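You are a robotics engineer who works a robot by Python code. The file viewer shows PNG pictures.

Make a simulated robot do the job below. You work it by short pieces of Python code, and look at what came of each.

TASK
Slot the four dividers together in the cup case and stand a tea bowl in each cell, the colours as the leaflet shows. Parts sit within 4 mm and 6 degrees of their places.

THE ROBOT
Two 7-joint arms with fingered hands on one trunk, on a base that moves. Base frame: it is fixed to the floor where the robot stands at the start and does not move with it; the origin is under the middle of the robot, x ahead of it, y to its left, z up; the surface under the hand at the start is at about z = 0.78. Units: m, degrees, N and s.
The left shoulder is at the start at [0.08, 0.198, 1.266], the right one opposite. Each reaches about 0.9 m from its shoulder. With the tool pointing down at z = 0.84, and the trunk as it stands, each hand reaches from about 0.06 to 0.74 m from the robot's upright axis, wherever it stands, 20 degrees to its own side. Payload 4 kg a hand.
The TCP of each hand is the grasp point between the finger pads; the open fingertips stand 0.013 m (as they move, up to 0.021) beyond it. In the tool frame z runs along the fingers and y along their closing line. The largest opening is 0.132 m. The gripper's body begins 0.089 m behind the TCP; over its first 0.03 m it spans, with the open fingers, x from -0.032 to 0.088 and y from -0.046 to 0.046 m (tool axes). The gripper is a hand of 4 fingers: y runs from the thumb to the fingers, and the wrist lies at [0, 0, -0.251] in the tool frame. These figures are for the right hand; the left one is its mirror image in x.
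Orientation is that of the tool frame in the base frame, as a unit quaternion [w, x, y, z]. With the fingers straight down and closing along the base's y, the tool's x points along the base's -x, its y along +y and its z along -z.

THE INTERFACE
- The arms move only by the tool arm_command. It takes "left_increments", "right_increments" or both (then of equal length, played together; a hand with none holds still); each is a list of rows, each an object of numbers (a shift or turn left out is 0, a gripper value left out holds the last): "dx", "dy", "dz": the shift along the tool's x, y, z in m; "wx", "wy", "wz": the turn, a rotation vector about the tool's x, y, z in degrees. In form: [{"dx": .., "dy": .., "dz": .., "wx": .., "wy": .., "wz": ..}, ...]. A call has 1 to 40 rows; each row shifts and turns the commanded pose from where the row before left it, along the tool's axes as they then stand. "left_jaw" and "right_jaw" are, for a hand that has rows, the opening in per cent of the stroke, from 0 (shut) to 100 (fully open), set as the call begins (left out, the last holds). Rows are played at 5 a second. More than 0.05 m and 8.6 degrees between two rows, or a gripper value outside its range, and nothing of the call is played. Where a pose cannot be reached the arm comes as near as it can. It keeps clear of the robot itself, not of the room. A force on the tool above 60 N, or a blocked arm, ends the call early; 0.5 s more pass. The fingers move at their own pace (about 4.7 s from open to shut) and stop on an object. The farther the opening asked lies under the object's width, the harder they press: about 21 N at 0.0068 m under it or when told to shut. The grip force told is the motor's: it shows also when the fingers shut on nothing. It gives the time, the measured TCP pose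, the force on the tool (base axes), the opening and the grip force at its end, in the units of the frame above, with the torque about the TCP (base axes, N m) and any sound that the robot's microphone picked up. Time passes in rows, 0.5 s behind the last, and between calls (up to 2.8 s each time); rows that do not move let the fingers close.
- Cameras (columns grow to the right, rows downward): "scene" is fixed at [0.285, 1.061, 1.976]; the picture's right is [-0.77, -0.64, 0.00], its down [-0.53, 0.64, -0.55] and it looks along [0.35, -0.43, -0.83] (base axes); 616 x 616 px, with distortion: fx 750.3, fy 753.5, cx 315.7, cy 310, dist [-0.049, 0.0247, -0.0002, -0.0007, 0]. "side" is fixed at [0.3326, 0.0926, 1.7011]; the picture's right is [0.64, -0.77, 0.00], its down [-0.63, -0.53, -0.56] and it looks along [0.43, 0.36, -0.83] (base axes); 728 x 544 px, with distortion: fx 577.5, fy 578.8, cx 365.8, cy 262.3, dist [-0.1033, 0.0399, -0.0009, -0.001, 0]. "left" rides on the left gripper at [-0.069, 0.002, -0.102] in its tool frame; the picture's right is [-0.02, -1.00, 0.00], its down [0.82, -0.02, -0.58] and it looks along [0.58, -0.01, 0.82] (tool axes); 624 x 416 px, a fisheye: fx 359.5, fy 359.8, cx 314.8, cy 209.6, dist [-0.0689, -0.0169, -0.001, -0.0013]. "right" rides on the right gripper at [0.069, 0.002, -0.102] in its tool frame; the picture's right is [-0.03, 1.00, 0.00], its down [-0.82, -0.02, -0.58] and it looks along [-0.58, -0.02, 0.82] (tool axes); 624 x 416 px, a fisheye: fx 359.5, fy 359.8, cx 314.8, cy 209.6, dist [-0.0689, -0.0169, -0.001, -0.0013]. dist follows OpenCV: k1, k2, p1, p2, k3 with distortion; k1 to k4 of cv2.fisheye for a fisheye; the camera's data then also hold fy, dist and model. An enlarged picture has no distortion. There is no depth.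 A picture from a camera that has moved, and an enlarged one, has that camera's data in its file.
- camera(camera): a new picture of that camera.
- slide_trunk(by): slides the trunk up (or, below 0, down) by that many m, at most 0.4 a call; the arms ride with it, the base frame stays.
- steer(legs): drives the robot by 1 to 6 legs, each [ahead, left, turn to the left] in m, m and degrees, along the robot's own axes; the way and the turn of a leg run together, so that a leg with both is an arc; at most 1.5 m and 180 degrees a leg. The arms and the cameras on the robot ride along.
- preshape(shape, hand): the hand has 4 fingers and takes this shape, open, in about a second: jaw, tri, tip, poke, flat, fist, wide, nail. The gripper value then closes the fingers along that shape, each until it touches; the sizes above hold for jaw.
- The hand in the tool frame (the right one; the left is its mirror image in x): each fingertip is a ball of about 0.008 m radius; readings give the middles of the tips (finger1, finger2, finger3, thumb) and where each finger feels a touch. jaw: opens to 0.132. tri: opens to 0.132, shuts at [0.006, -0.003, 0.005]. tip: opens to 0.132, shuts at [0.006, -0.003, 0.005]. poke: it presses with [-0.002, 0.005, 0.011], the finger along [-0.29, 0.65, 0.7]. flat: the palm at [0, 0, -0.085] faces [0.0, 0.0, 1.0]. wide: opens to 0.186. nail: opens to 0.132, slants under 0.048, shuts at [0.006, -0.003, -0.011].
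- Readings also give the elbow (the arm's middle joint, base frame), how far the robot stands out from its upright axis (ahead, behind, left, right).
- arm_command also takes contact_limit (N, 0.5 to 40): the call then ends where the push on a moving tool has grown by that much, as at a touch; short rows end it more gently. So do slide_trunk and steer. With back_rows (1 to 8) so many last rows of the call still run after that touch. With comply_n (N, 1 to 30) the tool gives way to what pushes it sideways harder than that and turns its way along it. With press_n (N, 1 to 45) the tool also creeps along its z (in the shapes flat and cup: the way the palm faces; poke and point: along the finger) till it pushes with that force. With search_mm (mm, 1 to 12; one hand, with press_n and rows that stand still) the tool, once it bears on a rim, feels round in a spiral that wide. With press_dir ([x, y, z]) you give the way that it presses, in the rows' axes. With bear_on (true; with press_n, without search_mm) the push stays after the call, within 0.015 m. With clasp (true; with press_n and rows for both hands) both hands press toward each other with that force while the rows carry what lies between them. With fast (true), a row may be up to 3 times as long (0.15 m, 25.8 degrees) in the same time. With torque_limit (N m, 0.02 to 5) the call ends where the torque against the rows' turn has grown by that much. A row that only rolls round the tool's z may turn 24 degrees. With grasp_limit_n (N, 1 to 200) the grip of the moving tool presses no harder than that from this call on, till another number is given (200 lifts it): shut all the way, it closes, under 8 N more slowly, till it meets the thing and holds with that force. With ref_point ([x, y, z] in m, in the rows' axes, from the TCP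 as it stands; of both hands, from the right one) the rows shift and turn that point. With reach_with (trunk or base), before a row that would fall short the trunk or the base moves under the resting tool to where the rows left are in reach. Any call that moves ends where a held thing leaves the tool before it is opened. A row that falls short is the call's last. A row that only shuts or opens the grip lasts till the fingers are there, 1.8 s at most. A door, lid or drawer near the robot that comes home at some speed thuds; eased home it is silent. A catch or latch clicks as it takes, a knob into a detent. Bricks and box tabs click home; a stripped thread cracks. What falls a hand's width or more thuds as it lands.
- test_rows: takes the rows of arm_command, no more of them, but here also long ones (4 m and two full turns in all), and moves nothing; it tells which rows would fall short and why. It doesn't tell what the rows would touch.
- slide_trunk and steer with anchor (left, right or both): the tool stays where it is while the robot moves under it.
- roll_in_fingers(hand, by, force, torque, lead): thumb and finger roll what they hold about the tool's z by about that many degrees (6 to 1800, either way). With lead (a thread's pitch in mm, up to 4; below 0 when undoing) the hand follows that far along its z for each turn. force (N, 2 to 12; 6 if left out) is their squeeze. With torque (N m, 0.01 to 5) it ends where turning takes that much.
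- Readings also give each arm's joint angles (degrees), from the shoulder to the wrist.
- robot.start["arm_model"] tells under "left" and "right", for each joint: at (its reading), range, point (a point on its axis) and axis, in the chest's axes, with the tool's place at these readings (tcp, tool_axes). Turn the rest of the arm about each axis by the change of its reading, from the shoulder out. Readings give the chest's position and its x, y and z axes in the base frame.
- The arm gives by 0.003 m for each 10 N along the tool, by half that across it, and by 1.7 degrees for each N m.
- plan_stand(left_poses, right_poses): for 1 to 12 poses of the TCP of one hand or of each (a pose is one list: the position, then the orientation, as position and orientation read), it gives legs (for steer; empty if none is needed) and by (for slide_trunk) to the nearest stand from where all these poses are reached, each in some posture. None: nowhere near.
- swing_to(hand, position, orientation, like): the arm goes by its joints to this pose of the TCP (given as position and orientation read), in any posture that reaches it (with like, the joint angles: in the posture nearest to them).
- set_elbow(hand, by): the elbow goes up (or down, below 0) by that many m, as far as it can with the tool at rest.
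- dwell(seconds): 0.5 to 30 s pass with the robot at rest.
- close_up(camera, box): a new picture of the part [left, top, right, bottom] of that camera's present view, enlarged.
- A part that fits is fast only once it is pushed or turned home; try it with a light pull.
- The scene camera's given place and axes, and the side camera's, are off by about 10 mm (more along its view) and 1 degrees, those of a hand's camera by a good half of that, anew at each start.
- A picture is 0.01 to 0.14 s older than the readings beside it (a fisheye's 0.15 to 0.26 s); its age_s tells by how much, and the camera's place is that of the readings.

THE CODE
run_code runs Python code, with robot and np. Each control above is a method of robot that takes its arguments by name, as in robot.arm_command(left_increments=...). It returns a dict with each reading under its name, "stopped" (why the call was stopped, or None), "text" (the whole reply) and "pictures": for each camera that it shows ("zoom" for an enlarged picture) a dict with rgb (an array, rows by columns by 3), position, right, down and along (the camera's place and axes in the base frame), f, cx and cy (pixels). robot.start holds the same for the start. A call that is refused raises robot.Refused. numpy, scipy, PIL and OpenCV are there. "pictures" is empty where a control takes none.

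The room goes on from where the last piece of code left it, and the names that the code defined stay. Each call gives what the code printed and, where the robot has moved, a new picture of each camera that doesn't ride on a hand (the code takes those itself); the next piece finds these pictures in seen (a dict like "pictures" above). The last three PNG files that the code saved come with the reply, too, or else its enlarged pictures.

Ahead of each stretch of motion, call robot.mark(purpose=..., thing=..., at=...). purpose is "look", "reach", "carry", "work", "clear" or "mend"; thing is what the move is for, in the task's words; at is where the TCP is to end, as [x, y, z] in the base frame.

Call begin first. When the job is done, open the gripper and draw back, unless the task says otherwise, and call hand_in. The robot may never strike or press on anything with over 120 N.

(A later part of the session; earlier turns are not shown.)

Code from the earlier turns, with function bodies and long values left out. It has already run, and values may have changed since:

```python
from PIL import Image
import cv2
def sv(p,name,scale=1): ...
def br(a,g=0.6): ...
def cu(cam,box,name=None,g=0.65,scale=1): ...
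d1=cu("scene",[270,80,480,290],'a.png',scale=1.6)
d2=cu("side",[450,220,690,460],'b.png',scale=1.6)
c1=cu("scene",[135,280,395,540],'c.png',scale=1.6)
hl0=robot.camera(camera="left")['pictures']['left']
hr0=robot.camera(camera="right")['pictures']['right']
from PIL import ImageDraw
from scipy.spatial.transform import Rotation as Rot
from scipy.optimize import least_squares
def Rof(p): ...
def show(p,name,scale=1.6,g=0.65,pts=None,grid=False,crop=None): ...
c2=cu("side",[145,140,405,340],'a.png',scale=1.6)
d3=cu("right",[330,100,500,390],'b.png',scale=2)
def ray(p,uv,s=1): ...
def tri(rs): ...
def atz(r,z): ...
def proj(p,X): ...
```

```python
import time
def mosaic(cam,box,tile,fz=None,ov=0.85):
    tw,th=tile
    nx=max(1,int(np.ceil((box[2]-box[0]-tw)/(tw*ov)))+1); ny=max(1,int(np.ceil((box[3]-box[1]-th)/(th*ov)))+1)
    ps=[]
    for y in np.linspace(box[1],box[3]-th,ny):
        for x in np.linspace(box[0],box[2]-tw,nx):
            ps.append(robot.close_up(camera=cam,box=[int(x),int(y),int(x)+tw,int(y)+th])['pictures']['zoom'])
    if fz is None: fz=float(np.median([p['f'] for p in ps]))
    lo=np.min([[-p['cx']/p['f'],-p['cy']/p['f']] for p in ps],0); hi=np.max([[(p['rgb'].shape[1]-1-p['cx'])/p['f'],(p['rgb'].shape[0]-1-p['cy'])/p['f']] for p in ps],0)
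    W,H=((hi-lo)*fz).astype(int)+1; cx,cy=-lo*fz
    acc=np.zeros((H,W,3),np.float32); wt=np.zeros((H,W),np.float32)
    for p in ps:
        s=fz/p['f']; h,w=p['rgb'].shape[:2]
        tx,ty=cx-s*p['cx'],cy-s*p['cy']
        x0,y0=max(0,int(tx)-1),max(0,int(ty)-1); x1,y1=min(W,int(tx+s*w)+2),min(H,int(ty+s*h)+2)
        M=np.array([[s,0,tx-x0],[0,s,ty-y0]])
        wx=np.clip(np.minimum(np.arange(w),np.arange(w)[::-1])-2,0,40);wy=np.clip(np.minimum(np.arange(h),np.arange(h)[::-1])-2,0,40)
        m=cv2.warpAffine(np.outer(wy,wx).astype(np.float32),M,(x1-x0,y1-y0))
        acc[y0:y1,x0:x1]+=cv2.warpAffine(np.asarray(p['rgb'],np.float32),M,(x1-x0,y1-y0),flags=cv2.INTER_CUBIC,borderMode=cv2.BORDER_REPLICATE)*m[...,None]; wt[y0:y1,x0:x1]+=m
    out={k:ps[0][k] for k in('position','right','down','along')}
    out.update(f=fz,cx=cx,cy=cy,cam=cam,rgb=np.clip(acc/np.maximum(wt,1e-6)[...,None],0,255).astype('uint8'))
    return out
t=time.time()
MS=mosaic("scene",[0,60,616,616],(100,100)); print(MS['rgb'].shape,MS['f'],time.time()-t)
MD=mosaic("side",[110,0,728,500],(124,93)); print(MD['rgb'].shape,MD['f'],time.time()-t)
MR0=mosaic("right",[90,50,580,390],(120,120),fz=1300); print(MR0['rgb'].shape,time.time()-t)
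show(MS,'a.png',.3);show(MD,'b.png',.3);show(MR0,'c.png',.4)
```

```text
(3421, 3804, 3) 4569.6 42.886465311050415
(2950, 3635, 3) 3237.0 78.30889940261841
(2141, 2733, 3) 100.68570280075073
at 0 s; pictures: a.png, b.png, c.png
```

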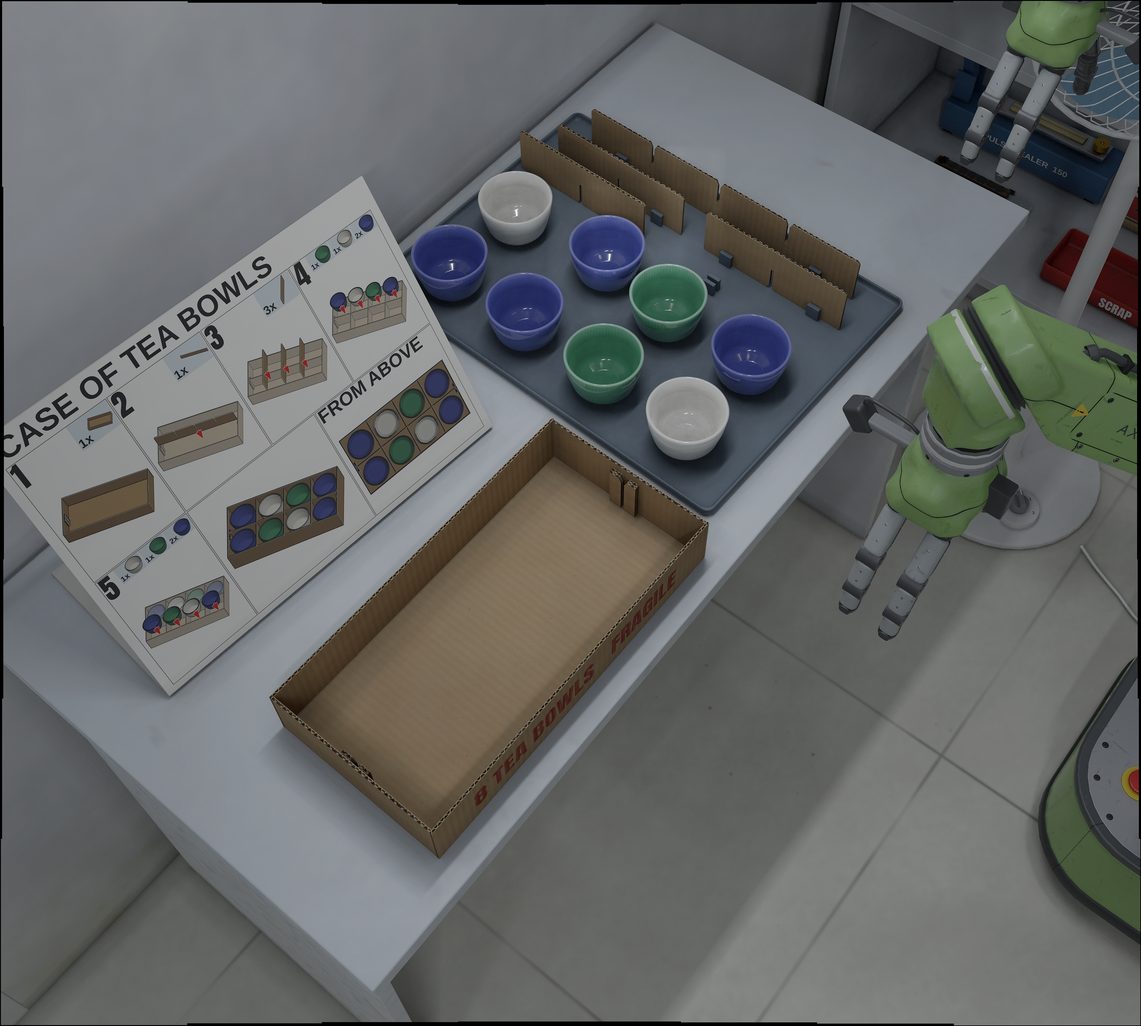

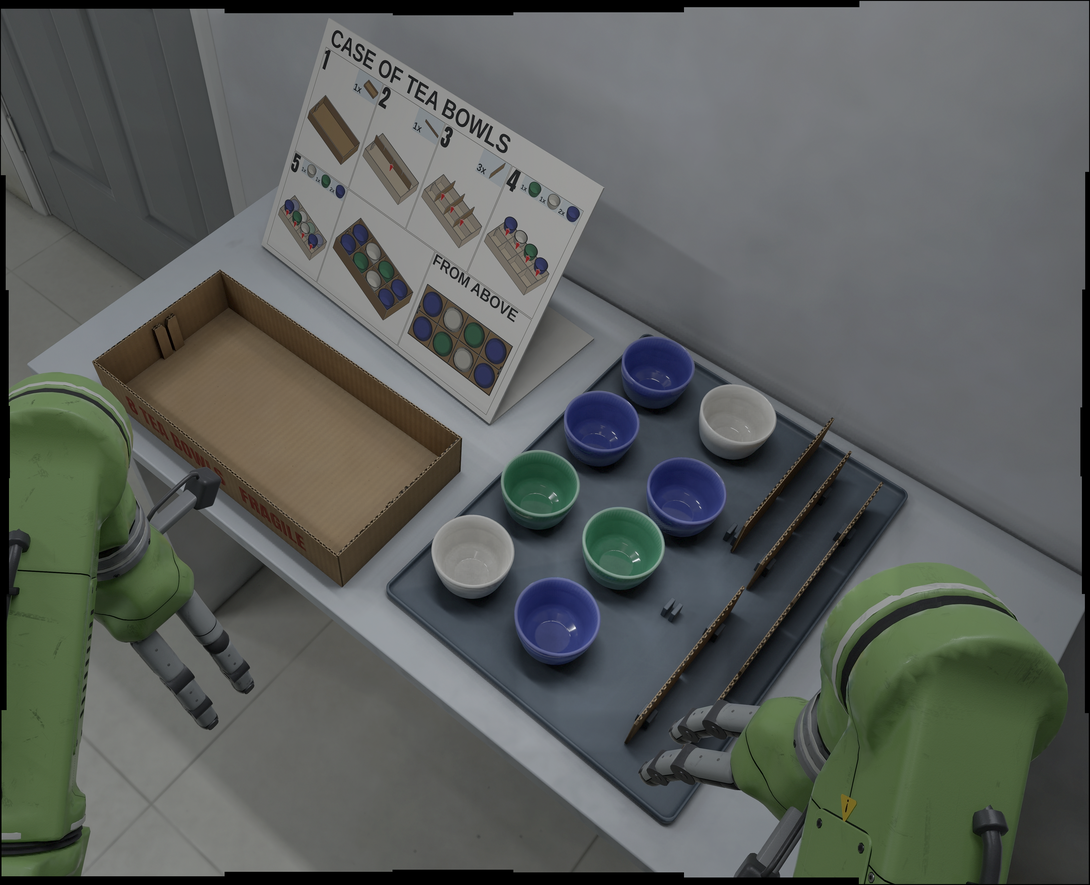

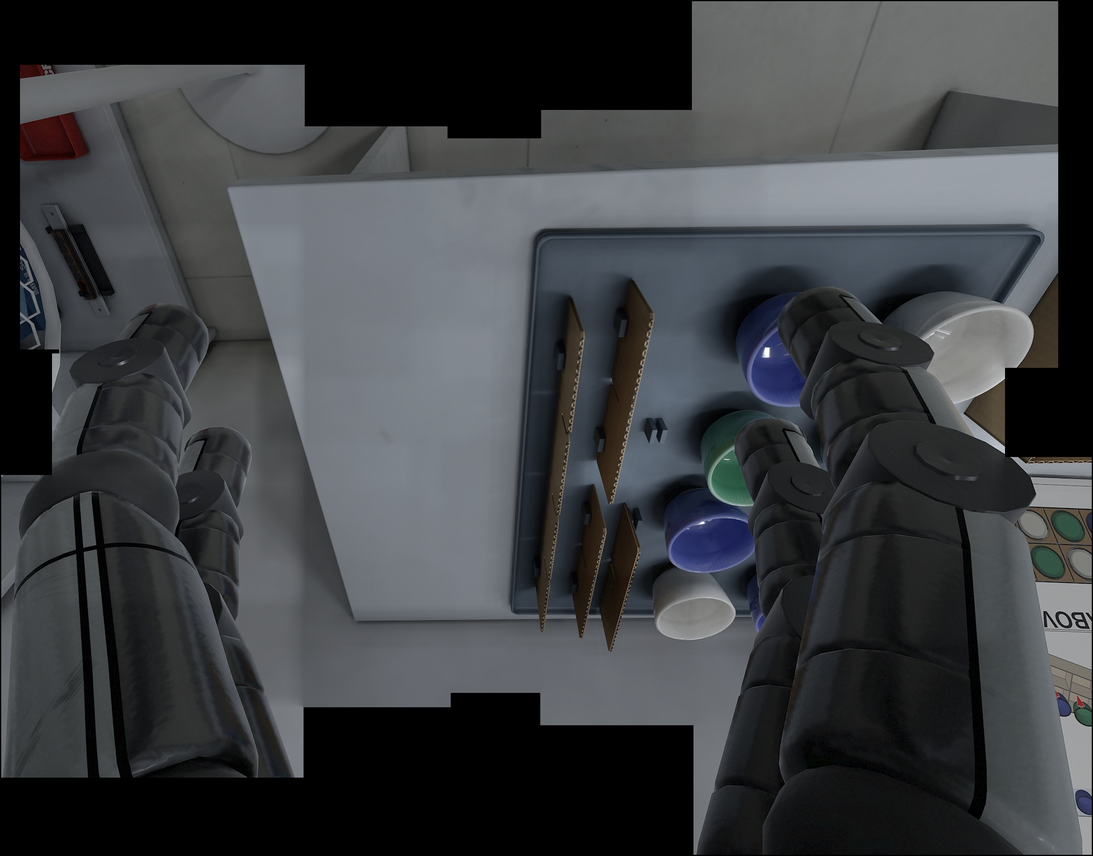

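```python
def sheet(items,name,sz=100,scale=3,cols=4,g=0.6):
    # items: (pic,(u,v),label,[pts])
    n=len(items); rows=(n+cols-1)//cols; S=int(sz*scale)
    im=Image.new('RGB',(cols*S,rows*S))
    for i,it in enumerate(items):
        p,(u,v),lab=it[:3]
        x0,y0=int(round(u))-sz//2,int(round(v))-sz//2
        c=Image.fromarray(p['rgb']).crop((x0,y0,x0+sz,y0+sz))
        c=Image.fromarray(br(np.asarray(c),g)).resize((S,S),Image.LANCZOS); d=ImageDraw.Draw(c)
        d.text((3,2),f"{lab} {x0},{y0}",fill=(255,255,0))
        if len(it)>3:
            for q in it[3]:
                x=(q[0]-x0+.5)*scale-.5;y=(q[1]-y0+.5)*scale-.5
                d.ellipse([x-1,y-1,x+1,y+1],fill=(255,0,0))
        d.rectangle([0,0,S-1,S-1],outline=(0,0,0))
        im.paste(c,((i%cols)*S,(i//cols)*S))
    im.save(name)
show(MS,'a.png',1,crop=[1700,330,2900,1130])
sheet([(MS,(2080,1640),'guideR'),(MD,(560,1120),'guideL'),(MS,(1190,2545),'guideL'),(MS,(2600,850),'slots')],'b.png',sz=240,scale=2.5,cols=2)
sheet([(MS,(2900,2000),'Lh'),(MS,(3290,470),'Rh'),(MD,(740,2300),'Lh'),(MD,(2260,2500),'Rh')],'c.png',sz=300,scale=2,cols=2)
```

```text
at 0 s; pictures: a.png, b.png, c.png
```

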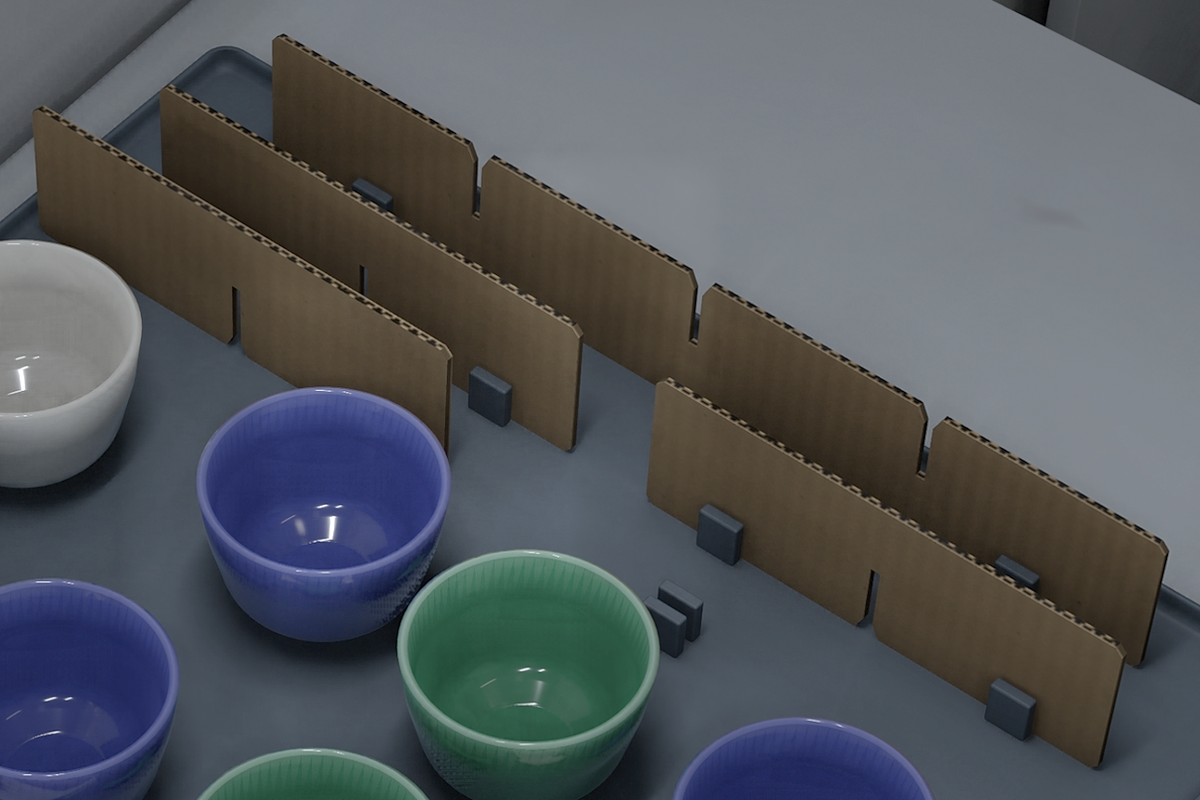

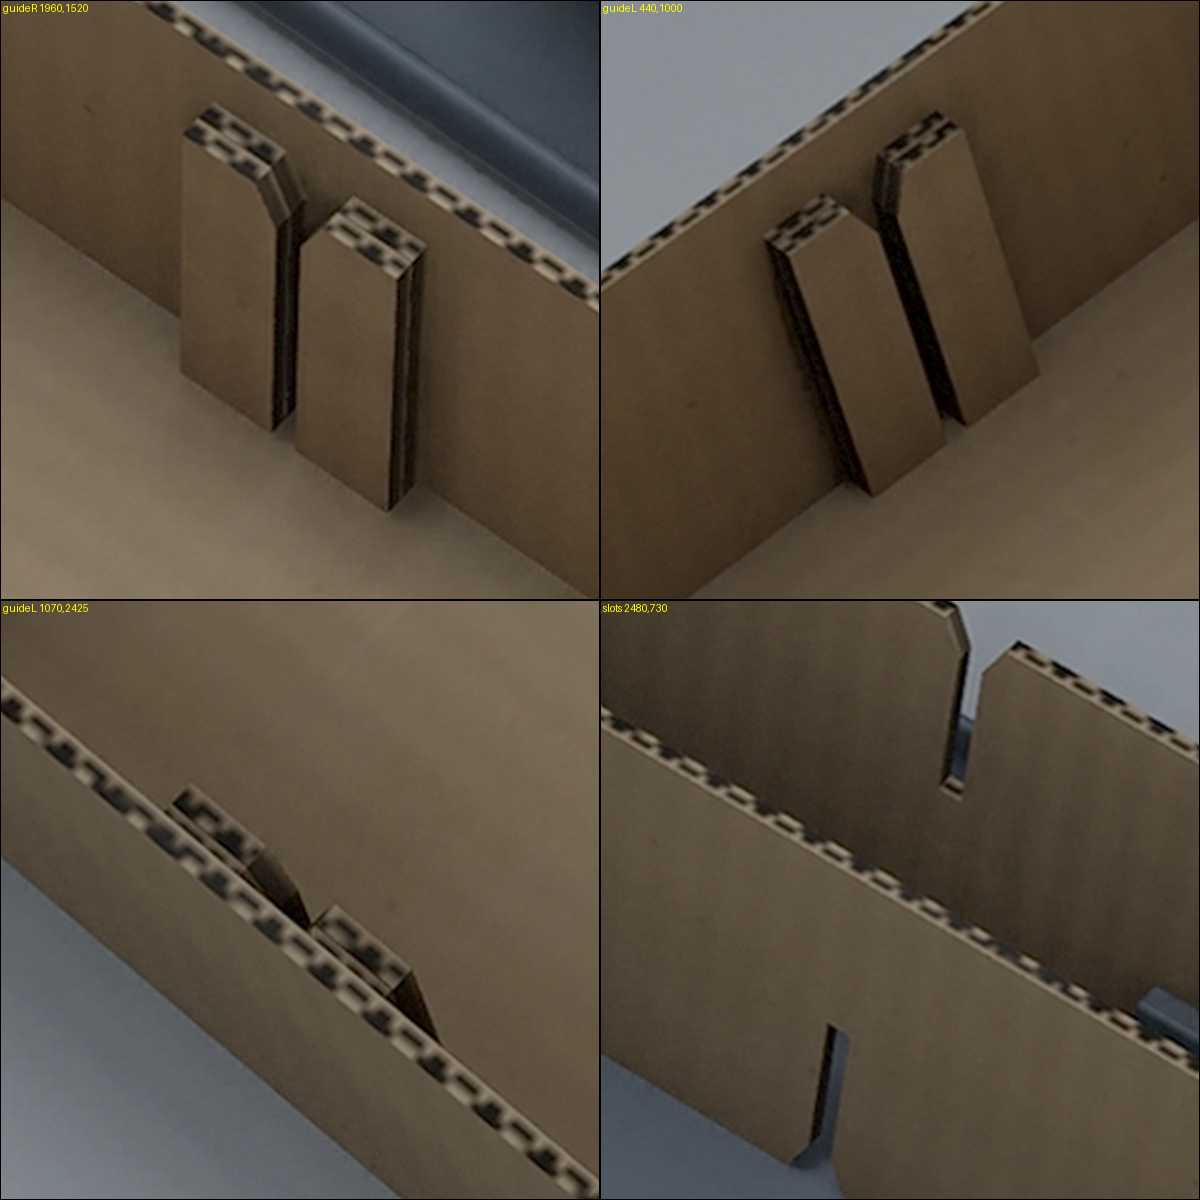

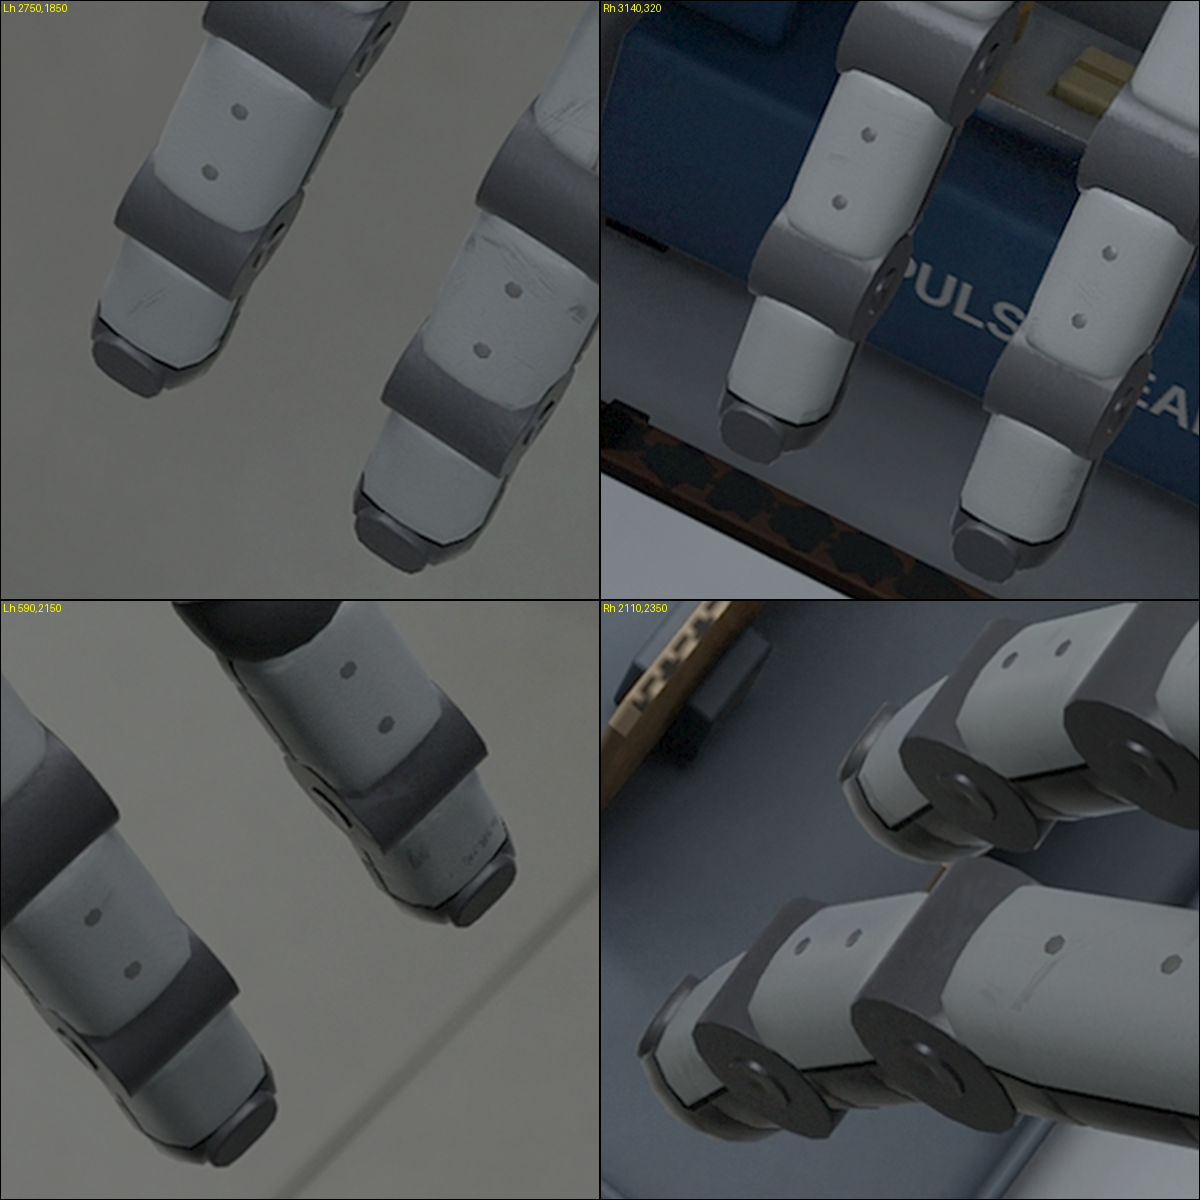

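```python
def tom(M,p,uv,s):
    o,d=ray(p,uv,s); return proj(M,o+d)[0]
cs=[('FLt',(374,882),(76,271)),('BLt',(37,601),(400,38)),('BRt',(618,27),(1015,466)),('FRt',(941,243),(701,769)),('FRb',(933,313),(711,843))]
its=[]
for n,a,b in cs: its+=[(MS,tom(MS,c1,a,1.6),n+'S'),(MD,tom(MD,c2,b,1.6),n+'D')]
its+=[(MS,(1205,590),'leafTR'),(MD,(2010,625),'leafTR'),(MS,(1245,3303),'tabFL'),(MD,(92,1222),'tabFL'),(MS,(3428,705),'tabFR'),(MR0,(571,468),'tabFR')]
sheet(its,'a.png',sz=60,scale=5)
its=[(MS,(2185,78),'tabBR'),(MR0,(887,1550),'tabBR'),(MS,(1477,1200),'fa TR'),(MD,(1713,1147),'fa TR'),(MS,(1568,1362),'fa BR'),(MD,(1627,1314),'fa BR'),(MS,(1237,1643),'fa BL'),(MD,(1358,1100),'fa BL'),(MS,(1132,1468),'fa TL'),(MD,(1428,945),'fa TL')]
sheet(its,'b.png',sz=60,scale=5)
sheet([(MR0,(400,860),'th'),(MR0,(2110,820),'f1'),(MR0,(540,1170),'f3'),(MR0,(1950,1150),'f2')],'c.png',sz=400,scale=1.5,cols=2,g=.5)
```

```text
at 0 s; pictures: a.png, b.png, c.png
```

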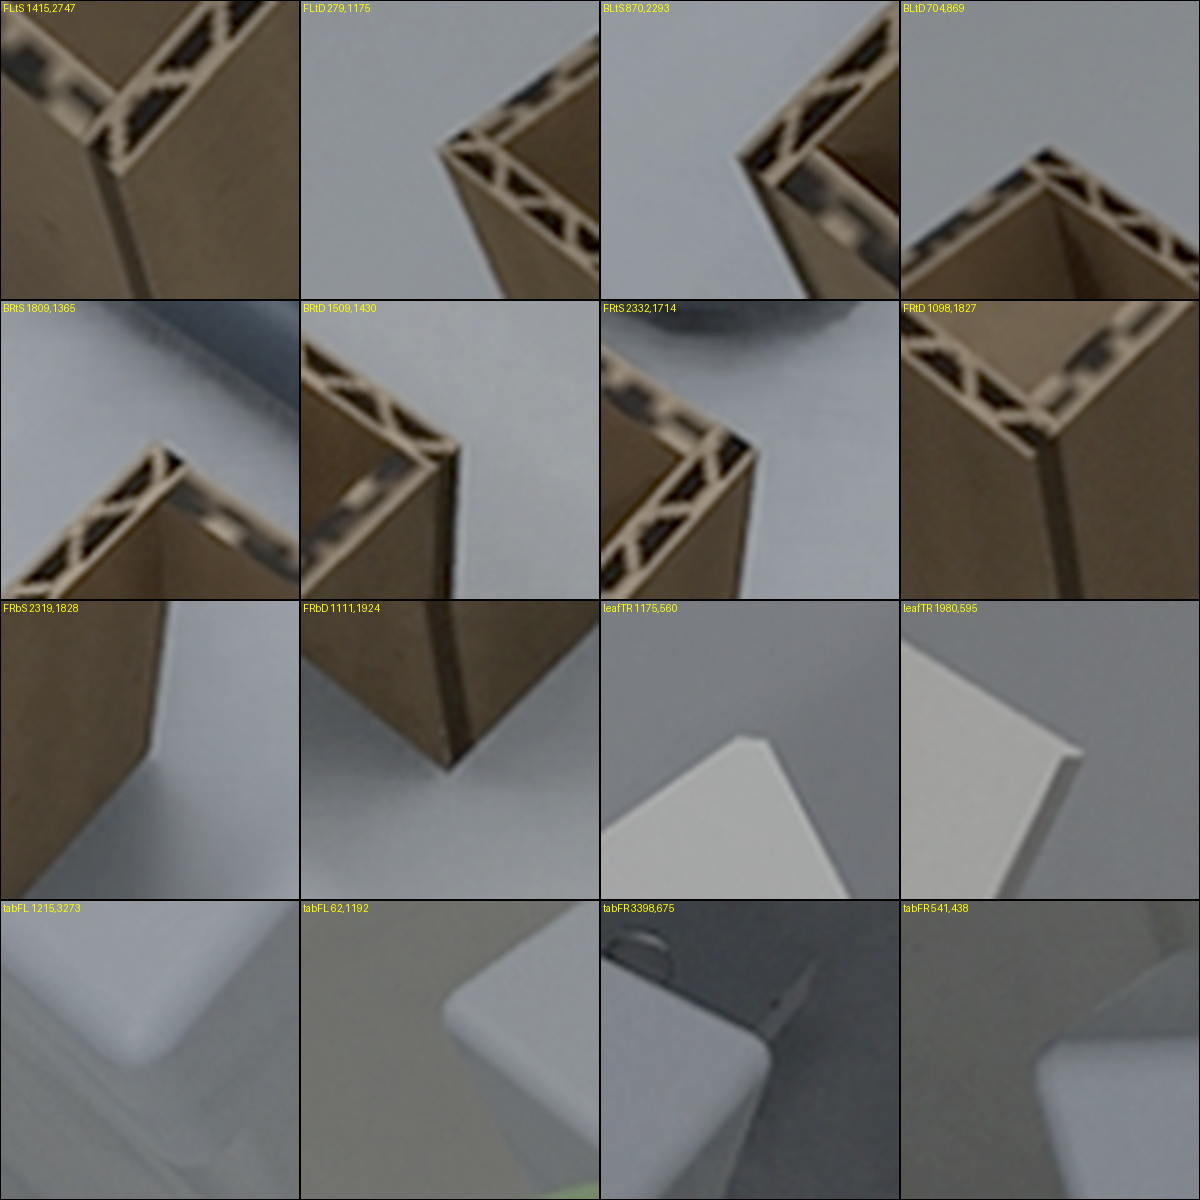

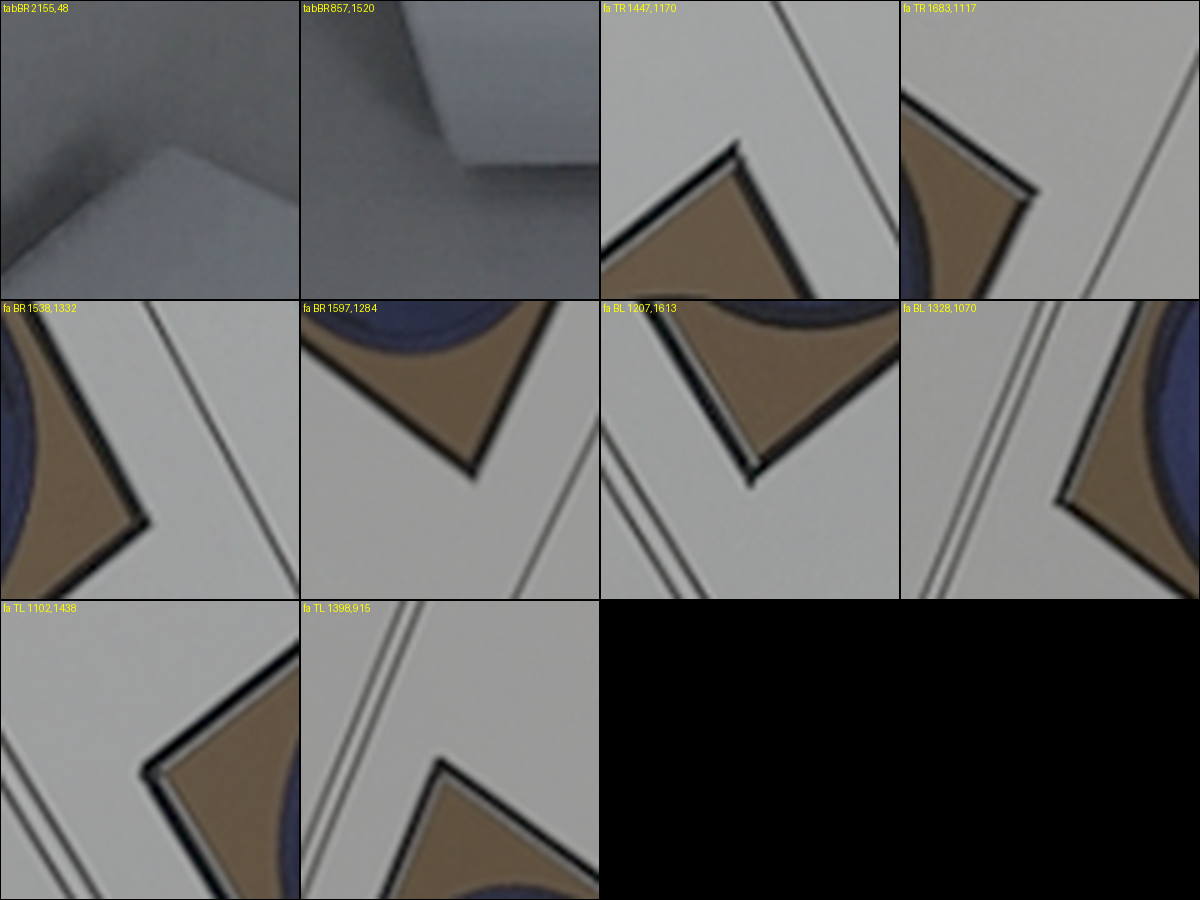

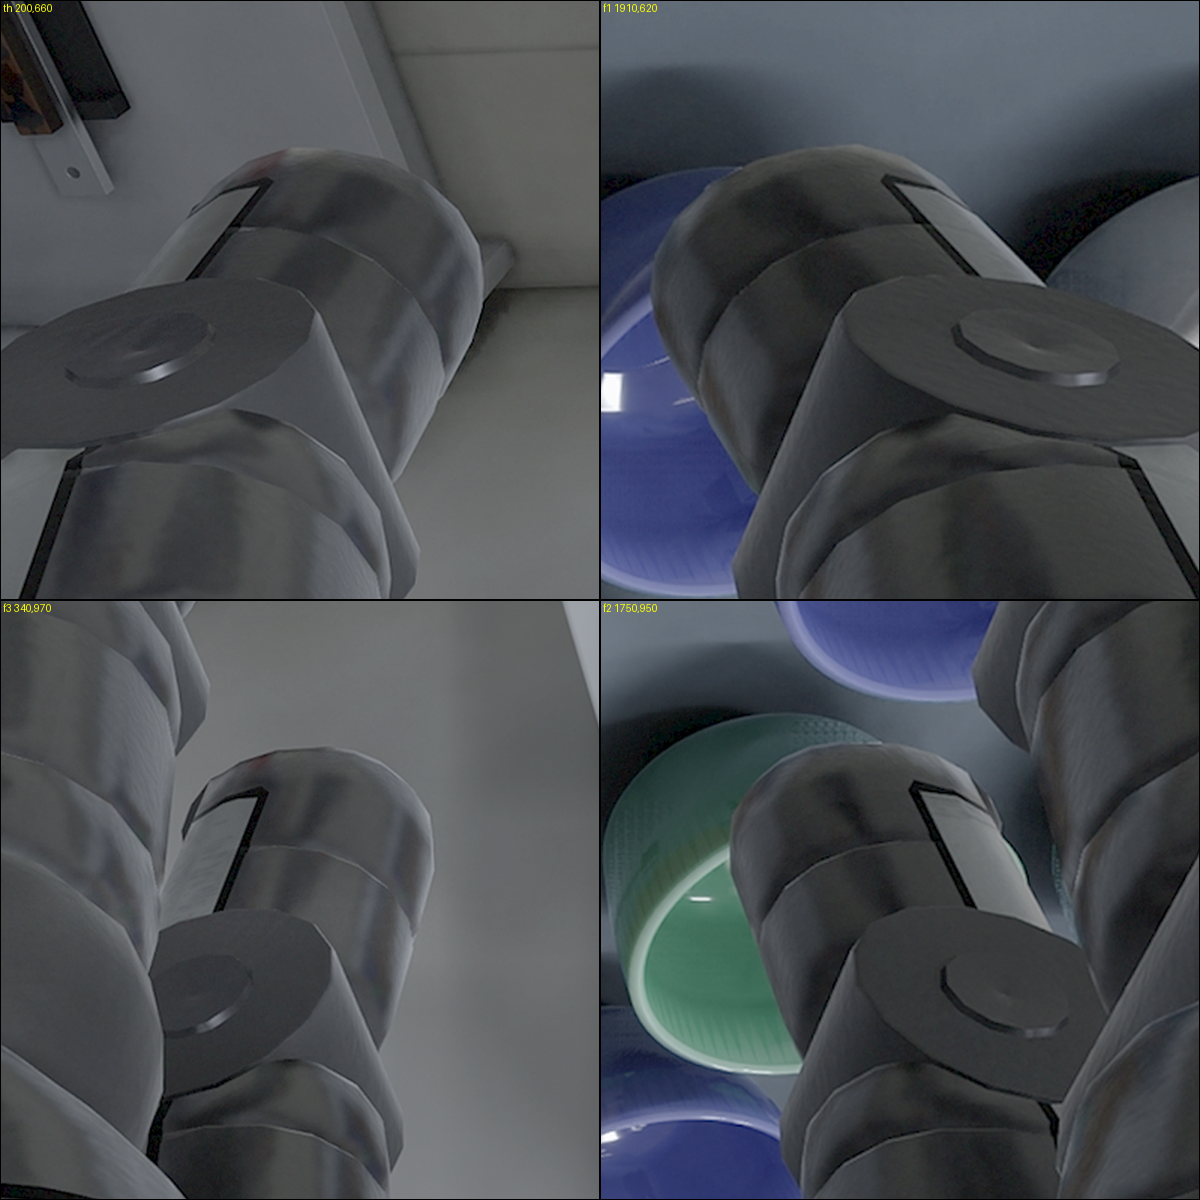

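```python
_r=np.array([-0.0249,0.9997,0]);_a=np.array([-0.5777,-0.0144,0.8161])
Rm=Rof(dict(right=_r,down=np.cross(_a,_r),along=_a)); pm=np.array([0.069,0.002,-0.102])
def rv(v): return Rot.from_rotvec(v).as_matrix()
def Rz(a): return rv([0,0,a])
RD=np.diag([-1.,1,-1]); deg=np.pi/180
def toolpose(p):
    R=Rof(p)@Rm.T; return np.array(p['position'])-R@pm,R
P={};PR={};OBS={}
def par(n,v,sig=None):
    P[n]=np.atleast_1d(np.array(v,float)); PR[n]=(P[n].copy(),np.ones(len(P[n]))*(np.array(sig) if sig is not None else 10.))
def campose(p):
    c=p['cam']
    if '_R' not in p: p['_R']=Rof(p)
    if c=='right':
        t,R=tool(p); h=P['he']; return t+R@(pm+h[:3]),R@Rm@rv(h[3:])
    h=P[c]; return p['position']+h[:3],p['_R']@rv(h[3:])
def tool(p):
    if '_T' not in p: p['_T']=toolpose(p)
    t,R=p['_T']
    k=p.get('pose')
    if k in P: return t+P[k][:3],rv(P[k][3:])@R
    return t,R
def pj(p,X):
    o,R=campose(p); q=(np.atleast_2d(X)-o)@R
    return np.c_[p['f']*q[:,0]/q[:,2]+p['cx'],p['f']*q[:,1]/q[:,2]+p['cy']]
def ry(p,uv):
    o,R=campose(p); d=R@np.array([(uv[0]-p['cx'])/p['f'],(uv[1]-p['cy'])/p['f'],1.]); return o,d/np.linalg.norm(d)
def sp(x0,y0,s,u,v,S=None):
    if S: u%=S; v%=S
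    return np.array([x0+(u+.5)/s-.5,y0+(v+.5)/s-.5])
def opt(name,p,fn,uv,sig=1.):
    uv=np.atleast_2d(uv); OBS[name]=lambda:((pj(p,fn())-uv)/sig).ravel()
def solve(keys=None,obs=None,verbose=True,loss='soft_l1',nfev=30):
    keys=list(P) if keys is None else keys; obs=list(OBS) if obs is None else obs
    ix=np.cumsum([0]+[len(P[k]) for k in keys])
    def f(x):
        for i,k in enumerate(keys): P[k]=x[ix[i]:ix[i+1]]
        return np.concatenate([OBS[o]() for o in obs]+[(P[k]-PR[k][0])/PR[k][1] for k in keys])
    s=least_squares(f,np.concatenate([P[k] for k in keys]),x_scale='jac',loss=loss,f_scale=1.5,max_nfev=nfev); f(s.x.copy())
    sd=np.sqrt(np.diag(np.linalg.pinv(s.jac.T@s.jac,hermitian=True))); global SD
    SD={k:sd[ix[i]:ix[i+1]] for i,k in enumerate(keys)}
    if verbose:
        print('cost',round(s.cost,1),'n',len(s.fun),{o:round(float(np.sqrt(np.mean(OBS[o]()**2))),1) for o in obs if np.sqrt(np.mean(OBS[o]()**2))>1.3})
def pp(*ks):
    for k in ks: print(k,P[k],'+-',SD.get(k))
par('scene',np.zeros(6),[.012]*3+[1*deg]*3);par('side',np.zeros(6),[.012]*3+[1*deg]*3);par('he',np.zeros(6),[.006]*3+[.6*deg]*3)
MR0['pose']='p0'; par('p0',np.zeros(6),[.0003]*3+[.05*deg]*3)
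tR0,RR0=toolpose(hr0)
Mx=np.diag([-1.,1,1]); RmL=Mx@Rm@Mx; RL0=Rof(hl0)@RmL.T; tL0=hl0['position']-RL0@(Mx@pm)
print(tR0,Rot.from_matrix(RR0@RD.T).as_rotvec()/deg,tL0,Rot.from_matrix(RL0@RD.T).as_rotvec()/deg)
# finger dots
par('dots',[.07,-.03,.075,-.022])
def dots(t,R,sy):
    d=P['dots']; return t+np.array([[-.018,sy*d[0],d[1]],[-.018,sy*d[2],d[3]],[.018,sy*d[0],d[1]],[.018,sy*d[2],d[3]]])@R.T
opt('dSL',MS,lambda:dots(tL0,RL0,1),[sp(2750,1850,2,*q) for q in[(239,111.5),(210,172.5),(513,289.5),(482,350.5)]],1.5)
opt('dSR',MS,lambda:dots(*tool(MR0),1),[sp(3140,320,2,*q) for q in[(268.5,134.5),(239.5,202),(510,253.5),(479,321)]])
opt('dDL',MD,lambda:dots(tL0,RL0,-1),[sp(590,2150,2,*q) for q in[(348,69.5),(386.5,124.5),(93.5,317),(133,370)]],1.5)
opt('dDR',MD,lambda:dots(*tool(MR0),1),[sp(2110,2350,2,*q) for q in[(463,48.5),(410,60.5),(253,337.5),(202.5,346)]])
# hand camera: finger features
par('fc',[.007,.078,.002]);par('fh',[.009,.07,-.012]);par('rt',[.008],.0005)
SG=[(1,-1),(1,1),(-1,-1),(-1,1)]; OR=[(200,660),(1910,620),(340,970),(1750,950)]
def ff(k,p):
    t,R=tool(p); d=P[k]; return t+np.array([[sx*.018+d[0],sy*d[1],d[2]] for sx,sy in SG])@R.T
opt('fc',MR0,lambda:ff('fc',MR0),[sp(*o,1.5,*q) for o,q in zip(OR,[(272,178),(283,175),(268,187),(311,181)])],1.5)
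opt('fh',MR0,lambda:ff('fh',MR0),[sp(*o,1.5,*q) for o,q in zip(OR,[(141,345),(437,343),(195,392),(407,390)])],2)
SIL=[[(345,150),(385,160),(420,178),(455,210),(476,245),(483,283)],[(258,145),(210,148),(163,158),(120,181),(80,217),(57,256),(51,295)],[(325,147),(360,152),(393,169),(418,199),(431,226),(434,262)],[(265,143),(222,147),(185,158),(155,183),(137,210),(130,250)]]
def rys(p,uv):
    o,R=campose(p); uv=np.atleast_2d(uv); d=np.c_[(uv[:,0]-p['cx'])/p['f'],(uv[:,1]-p['cy'])/p['f'],np.ones(len(uv))]@R.T
    return o,d/np.linalg.norm(d,axis=1)[:,None]
SILuv=np.array([sp(*o,1.5,*q) for o,s in zip(OR,SIL) for q in s]); SILc=np.array([[sx*.018,sy*.074,.005] for (sx,sy),s in zip(SG,SIL) for q in s])
def _sil():
    t,R=tool(MR0); o,d=rys(MR0,SILuv)
    return (np.linalg.norm(np.cross(t+SILc@R.T-o,d),axis=1)-P['rt'][0])/.0003
OBS['sil']=_sil
# case: centre x,y, table z, yaw ; outer W,L,H,t
par('case',[.715,.662,.79,0]);par('cd',[.194,.385,.061,.003],[1,1,1,.0005])
def cw(X,k='case'):
    c=P[k]; return np.atleast_2d(X)@Rz(c[3]).T+c[:3]
def cc(sx,sy,top,inner=0):
    W,L,H,t=P['cd']; return [sx*(W/2-inner*t),sy*(L/2-inner*t),H*top]
opt('cS',MS,lambda:cw([cc(-1,1,1),cc(1,1,1),cc(1,-1,1),cc(-1,-1,1),cc(-1,-1,0),cc(-1,1,1,1),cc(1,1,1,1),cc(1,-1,1,1),cc(-1,-1,1,1)]),
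  [sp(1415,2747,5,119,177,300),sp(870,2293,5,735,157,300),sp(1809,1365,5,158,440,300),sp(2332,1714,5,761,451,300),sp(2319,1828,5,150,752,300),sp(1415,2747,5,116,95,300)+[0,0],sp(870,2293,5,819,142,300),sp(1809,1365,5,162,497,300),sp(2332,1714,5,682,457,300)],np.array([[.7]]*5+[[30]]*4))
opt('cD',MD,lambda:cw([cc(-1,1,1),cc(1,1,1),cc(1,-1,1),cc(-1,-1,1),cc(-1,-1,0)]),[sp(279,1175,5,437,149,300),sp(704,869,5,1048,145,300),sp(1509,1430,5,461,444,300),sp(1098,1827,5,1033,459,300),sp(1111,1924,5,448,773,300)],.7)
def freept(n,ob,sig=1.):
    par(n,tri([ry(p,uv) for p,uv in ob])[0])
    for i,(p,uv) in enumerate(ob): opt(f'{n}_{i}',p,lambda:P[n],uv,sig)
freept('lfTR',[(MS,sp(1175,560,5,768,740,300)),(MD,sp(1980,595,5,1063,755,300))])
freept('faTR',[(MS,sp(1447,1170,5,738,141,300)),(MD,sp(1683,1117,5,1041,191,300))])
freept('faBL',[(MS,sp(1207,1613,5,750,488,300)),(MD,sp(1328,1070,5,1054,502,300))])
freept('tabFR',[(MS,sp(3398,675,5,772,1048,300)),(MR0,sp(541,438,5,1038,1043,300))],3)
freept('tabBR',[(MS,sp(2155,48,5,171,145,300)),(MR0,sp(857,1520,5,458,165,300))],3)
freept('tabFL',[(MS,sp(1215,3273,5,140,1070,300)),(MD,sp(62,1192,5,440,1010,300))],3)
OBS['tabz']=lambda:np.array([P[k][2]+.0005-P['case'][2] for k in('tabFR','tabBR','tabFL')])/.001
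solve(); pp('scene','side','he','case','cd','dots','fc','fh','rt','tabFR','tabBR','tabFL','lfTR')
for d,c in((d1,'scene'),(d2,'side'),(d3,'right')): d['cam']=c
for n,a,b,c in [('L far top',(238,180),(745,190),(370,1004)),('S2 far top',(151,218),(680,125),(462,1020)),('S3 far top',(54,234),(644,57),(532,1050)),
   ('S2 near top',(465,402),(497,361),(519,770)),('S3 near top',(365,417),(464,279),(599,816)),('S1 far top',(536,442),(458,406),(534,702)),('S1 near top',(881,646),(238,686),(630,262)),('L near top',(914,566),None,(465,305)),
   ('S1 near bot',(864,738),(217,728),(582,174)),('S2 near bot',(461,495),(470,408),(489,657)),('L near bot',(897,660),None,(438,214))]:
    rs=[ry(d1,sp(0,0,1.6,*a))]+([ry(d2,sp(0,0,1.6,*b))] if b else [])+[ry(d3,sp(0,0,2,*c))]
    x,e=tri(rs);print(n,x,np.array(e))
```

```text
[0.5947 0.0339 1.06  ] [-0.0455  0.009   0.0023] [0.4366 0.4634 0.9957] [ 0.0605  0.0004 -0.0066]
cost 81.4 n 189 {'dSL': 1.4, 'dDL': 1.9, 'tabFR_0': 3.9, 'tabFR_1': 8.6}
scene [ 0.0066  0.0002 -0.0118 -0.0012 -0.0002  0.0111] +- [0.0021 0.0025 0.0058 0.0019 0.0022 0.0014]
side [ 0.0065  0.0016  0.0022  0.0028  0.0054 -0.0111] +- [0.0014 0.0014 0.0049 0.0015 0.002  0.0013]
he [ 0.0071 -0.0043  0.0034 -0.0115 -0.0161 -0.0011] +- [0.0004 0.0005 0.0007 0.0037 0.0032 0.0007]
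case [ 0.725   0.6653  0.7865 -0.0014] +- [0.0009 0.0008 0.0043 0.0013]
cd [0.1937 0.3861 0.0659 0.003 ] +- [0.0006 0.001  0.0005 0.0005]
dots [ 0.0722 -0.047   0.0756 -0.0374] +- [0.0008 0.0042 0.0008 0.0042]
fc [0.0089 0.0728 0.0022] +- [0.0004 0.0004 0.0007]
fh [ 0.0097  0.0686 -0.0176] +- [0.0004 0.0004 0.0007]
rt [0.0085] +- [0.0003]
tabFR [ 0.6099 -0.1497  0.7862] +- [0.0027 0.0061 0.0044]
tabBR [ 1.1531 -0.1362  0.7855] +- [0.0027 0.0022 0.0043]
tabFL [0.5965 0.9737 0.7862] +- [0.0012 0.0017 0.0044]
lfTR [1.042  0.4759 1.0496] +- [0.0014 0.0009 0.0043]
L far top [1.0709 0.0976 0.8464] [0.0016 0.0034 0.0026]
S2 far top [1.0865 0.1419 0.8458] [0.0017 0.0034 0.0027]
S3 far top [1.1142 0.1779 0.846 ] [0.0018 0.003  0.0023]
S2 near top [0.9031 0.1449 0.8464] [0.0022 0.0031 0.0017]
S3 near top [0.9318 0.1802 0.8469] [0.0021 0.0031 0.002 ]
S1 far top [0.8656 0.1458 0.8476] [0.0014 0.003  0.0025]
S1 near top [0.685  0.1488 0.8472] [0.0013 0.0027 0.0021]
L near top [0.6982 0.1018 0.847 ] [0.0012 0.0012]
S1 near bot [0.6839 0.1491 0.7896] [0.0008 0.0026 0.002 ]
S2 near bot [0.904  0.1445 0.7882] [0.0012 0.0033 0.0027]
L near bot [0.696  0.1027 0.7895] [0.0003 0.0003]
at 0 s; pictures: none, as the robot has not moved
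```

```python
from scipy.ndimage import gaussian_filter1d
def prof(p,c,tn,nr,w,k):
    s=np.arange(-w-6,w+6.01,.5); a=np.arange(-k,k+1.)
    g=c[None,None]+s[None,:,None]*nr+a[:,None,None]*tn
    H,W=p['rgb'].shape[:2]
    if g.min()<1 or g[...,0].max()>W-2 or g[...,1].max()>H-2: return s,None
    v=cv2.remap(p['rgb'],g[...,0].astype('f4'),g[...,1].astype('f4'),cv2.INTER_LINEAR).astype(float)
    if (v.sum(2)==0).mean()>.05: return s,None
    return s,v.mean(0)
def findedge(p,c,tn,nr,w,k,mode):
    s,v=prof(p,c,tn,nr,w,k)
    if v is None: return None
    gm=np.linalg.norm(gaussian_filter1d(v,1.6,axis=0,order=1),axis=1); n=len(s)
    if mode=='brown':
        b=(v[:,0]-v[:,2])/(v.sum(1)+10)
        sc=np.array([b[i-7:i-2].mean()-b[i+3:i+8].mean() if (12<=i<n-12 and b[i-7:i-2].mean()>.07 and b[i+3:i+8].mean()<.05) else 0 for i in range(n)])
        if sc.max()<.07: return None
        i=int(np.argmax(gm*(sc>.6*sc.max())))
        lo,hi=i-2,i+3; i=lo+int(np.argmax(gm[lo:hi]))
    else:
        if mode in('+','-'):
            gl=gaussian_filter1d(v.mean(1),1.6,order=1); gm=np.maximum(gl if mode=='+' else -gl,0)*1.7
        i=12+int(np.argmax(gm[12:-12]))
        if gm[i]<.8: return None
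    if not(gm[i]>=gm[i-1] and gm[i]>=gm[i+1]): return None
    den=gm[i-1]-2*gm[i]+gm[i+1]; o=0 if den==0 else .5*(gm[i-1]-gm[i+1])/den
    return c+nr*(s[i]+.5*o)
EP={}
def edges(name,p,fn,modes='brown',w=6,k=6,sig=.7,nmax=14):
    # fn -> (E,3,3): A,B,inside point
    E=np.array(fn()); pts=[];ids=[]
    o,R=campose(p)
    for j,e in enumerate(E):
        if ((e-o)@R[:,2]).min()<.01: continue
        a,b,c=pj(p,e); L=np.linalg.norm(b-a)
        if L<5: continue
        tn=(b-a)/L; nr=np.array([-tn[1],tn[0]]); nr*=-np.sign((c-a)@nr)
        kk=int(min(k,L/2-1)); H,W=p['rgb'].shape[:2]
        ss=np.arange(kk+1,L-kk,2*kk+1.); q=a+ss[:,None]*tn; ss=ss[(q[:,0]>0)&(q[:,1]>0)&(q[:,0]<W)&(q[:,1]<H)]
        if len(ss)>nmax: ss=np.linspace(ss[0],ss[-1],nmax)
        for s in ss:
            q=findedge(p,a+tn*s,tn,nr,w,kk,modes if isinstance(modes,str) else modes[j])
            if q is not None: pts.append(q);ids.append(j)
    if not pts: OBS.pop(name,None); EP.pop(name,None); return 0
    pts=np.array(pts);ids=np.array(ids); EP[name]=(p,pts,ids)
    def res():
        E=np.array(fn()); q=pj(p,E.reshape(-1,3)).reshape(-1,3,2)[ids]; t=q[:,1]-q[:,0]; t/=np.linalg.norm(t,axis=1)[:,None]; d=pts-q[:,0]; c=q[:,2]-q[:,0]
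        return (t[:,0]*d[:,1]-t[:,1]*d[:,0])*-np.sign(t[:,0]*c[:,1]-t[:,1]*c[:,0])/sig
    OBS[name]=res; return len(pts)
# dividers: origin top-centre, local u (length), v (normal), w (up)
par('dd',[.378,.186,.058,.003],[1,1,1,.0004]); par('slot',[.0045,.095,.029],[.001,.002,.002])
par('L',[.8845,.1,.847,0,0,-.011],[1,1,1,.1,.05,1]);par('S1',[.775,.147,.847,0,0,-.015],[1,1,1,.1,.05,1]);par('S2',[.995,.1435,.847,0,0,-.015],[1,1,1,.1,.05,1]);par('S3',[1.023,.179,.847,0,0,-.013],[1,1,1,.1,.05,1])
def T6(k): return P[k][:3],rv(P[k][3:])
def divedges(p,Tf,long,bottom=True):
    # silhouette edges of the slab as seen from p
    t,R=Tf(); o=(campose(p)[0]-t)@R; Ln=P['dd'][0 if long else 1]; H=P['dd'][2]
    sv_=1 if o[1]>0 else -1
    vt=-sv_ if o[2]>0 else sv_
    ve=[(-sv_ if s*o[0]>Ln/2 else sv_) for s in(-1,1)]
    us=[-1,0,1] if long else [0]
    vs={(i,s):(-sv_ if -s*(o[0]-i*.095)>0 else sv_) for i in us for s in(-1,1)}
    seeslot=abs(o[1])>1.2*abs(o[0])
    def fn():
        t,R=Tf(); l=P['dd'][0 if long else 1]/2; H=P['dd'][2]; h=P['dd'][3]/2; m=.008; sw,spc,sd=P['slot']
        E=[[[-l+m,vt*h,0],[l-m,vt*h,0],[0,0,-H/2]]]
        for s,v in zip((-1,1),ve): E.append([[s*l,v*h,-m],[s*l,v*h,-H+m],[0,0,-H/2]])
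        if bottom: E.append([[-l+m,sv_*h,-H],[l-m,sv_*h,-H],[0,0,-H/2]])
        if seeslot:
            for i in us:
                for s in(-1,1):
                    u=i*spc+s*sw/2; z=(-.009,-.021) if long else (-H+.009,-H+.022)
                    E.append([[u,vs[i,s]*h,z[0]],[u,vs[i,s]*h,z[1]],[u+s*.02,0,z[0]]])
        return np.array(E)@R.T+t
    return fn
def divwire(Tf,long,n=12):
    t,R=Tf(); l=P['dd'][0 if long else 1]/2; H=P['dd'][2]; h=P['dd'][3]/2; X=[]
    for v in(-h,h):
        for u in np.linspace(-l,l,2*n+1): X+=[[u,v,0],[u,v,-H]]
        for z in np.linspace(-H,0,6): X+=[[-l,v,z],[l,v,z]]
    return np.array(X)@R.T+t
def caseedges(p,k='case'):
    o=(campose(p)[0]-P[k][:3])@Rz(P[k][3]); W,L,H,t=P['cd']
    vis={(-1,0):o[0]<-W/2,(1,0):o[0]>W/2,(0,-1):o[1]<-L/2,(0,1):o[1]>L/2}
    def fn():
        W,L,H,t=P['cd']; E=[]; c=[0,0,H/2]
        for s in(-1,1):
            z=0 if vis[s,0] else H; E.append([[s*W/2,-L/2,z],[s*W/2,L/2,z],c])
            z=0 if vis[0,s] else H; E.append([[-W/2,s*L/2,z],[W/2,s*L/2,z],c])
            for s2 in(-1,1):
                if vis[s,0]!=vis[0,s2]: E.append([[s*W/2,s2*L/2,.003],[s*W/2,s2*L/2,H-.003],c])
        return cw(np.array(E).reshape(-1,3),k).reshape(-1,3,3)
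    return fn
# rough points first
for k,lg,sg,a,b,c in [('L',0,1,(238,180),(745,190),(370,1004)),('S2',1,1,(151,218),(680,125),(462,1020)),('S3',1,1,(54,234),(644,57),(532,1050)),('S2',1,-1,(465,402),(497,361),(519,770)),('S3',1,-1,(365,417),(464,279),(599,816)),('S1',1,1,(536,442),(458,406),(534,702)),('S1',1,-1,(881,646),(238,686),(630,262)),('L',0,-1,(914,566),None,(465,305))]:
    fn=(lambda k=k,lg=lg,sg=sg:T6(k)[0]+T6(k)[1][:,0]*sg*(P['dd'][lg]/2-.003))
    for d,q,s in((d1,a,1.6),(d2,b,1.6),(d3,c,2)):
        if q: opt(f'r_{k}{sg}{d["cam"]}',d,fn,sp(0,0,s,*q),.7)
d3['pose']='p0'
solve(obs=[o for o in OBS if o not in('fc','fh','sil')]); pp('scene','side','he','case','cd','dots','L','S1','S2','S3','dd','tabFR','tabFL')
```

```text
cost 40.8 n 225 {'r_S2-1side': 4.5, 'r_S3-1side': 3.0}
scene [ 0.0096  0.0002 -0.01   -0.0043  0.001   0.013 ] +- [0.0019 0.0014 0.0059 0.0015 0.0019 0.0012]
side [ 0.0054  0.0039  0.002   0.0007  0.0092 -0.0096] +- [0.0011 0.0009 0.0056 0.0013 0.0016 0.0012]
he [ 0.0071 -0.0043 -0.0019 -0.0042 -0.0123 -0.0007] +- [0.0008 0.0023 0.0053 0.0037 0.005  0.0033]
case [ 0.7268  0.6654  0.7817 -0.0041] +- [0.0008 0.0006 0.0054 0.0011]
cd [0.1945 0.3872 0.0658 0.003 ] +- [0.0004 0.0005 0.0004 0.0005]
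dots [ 0.0715 -0.0426  0.075  -0.0329] +- [0.0004 0.0054 0.0004 0.0054]
L [ 0.8834  0.1012  0.8465  0.0001  0.0034 -0.0174] +- [0.0011 0.0009 0.0055 0.1    0.0036 0.0024]
S1 [ 0.7745  0.1483  0.8471  0.      0.0006 -0.0186] +- [0.0009 0.0007 0.0054 0.1    0.0052 0.0028]
S2 [ 0.9939  0.1442  0.8462  0.0001  0.0022 -0.02  ] +- [0.0013 0.001  0.0055 0.1    0.005  0.0034]
S3 [ 1.0219  0.1797  0.8465  0.0002  0.0066 -0.0165] +- [0.0013 0.001  0.0055 0.1    0.0049 0.0034]
dd [0.3787 0.1875 0.058  0.003 ] +- [0.0012 0.0007 1.     0.0004]
tabFR [ 0.6069 -0.1425  0.7813] +- [0.0011 0.0018 0.0056]
tabFL [0.5987 0.9752 0.781 ] +- [0.0011 0.0012 0.0055]
at 0 s; pictures: none, as the robot has not moved
```

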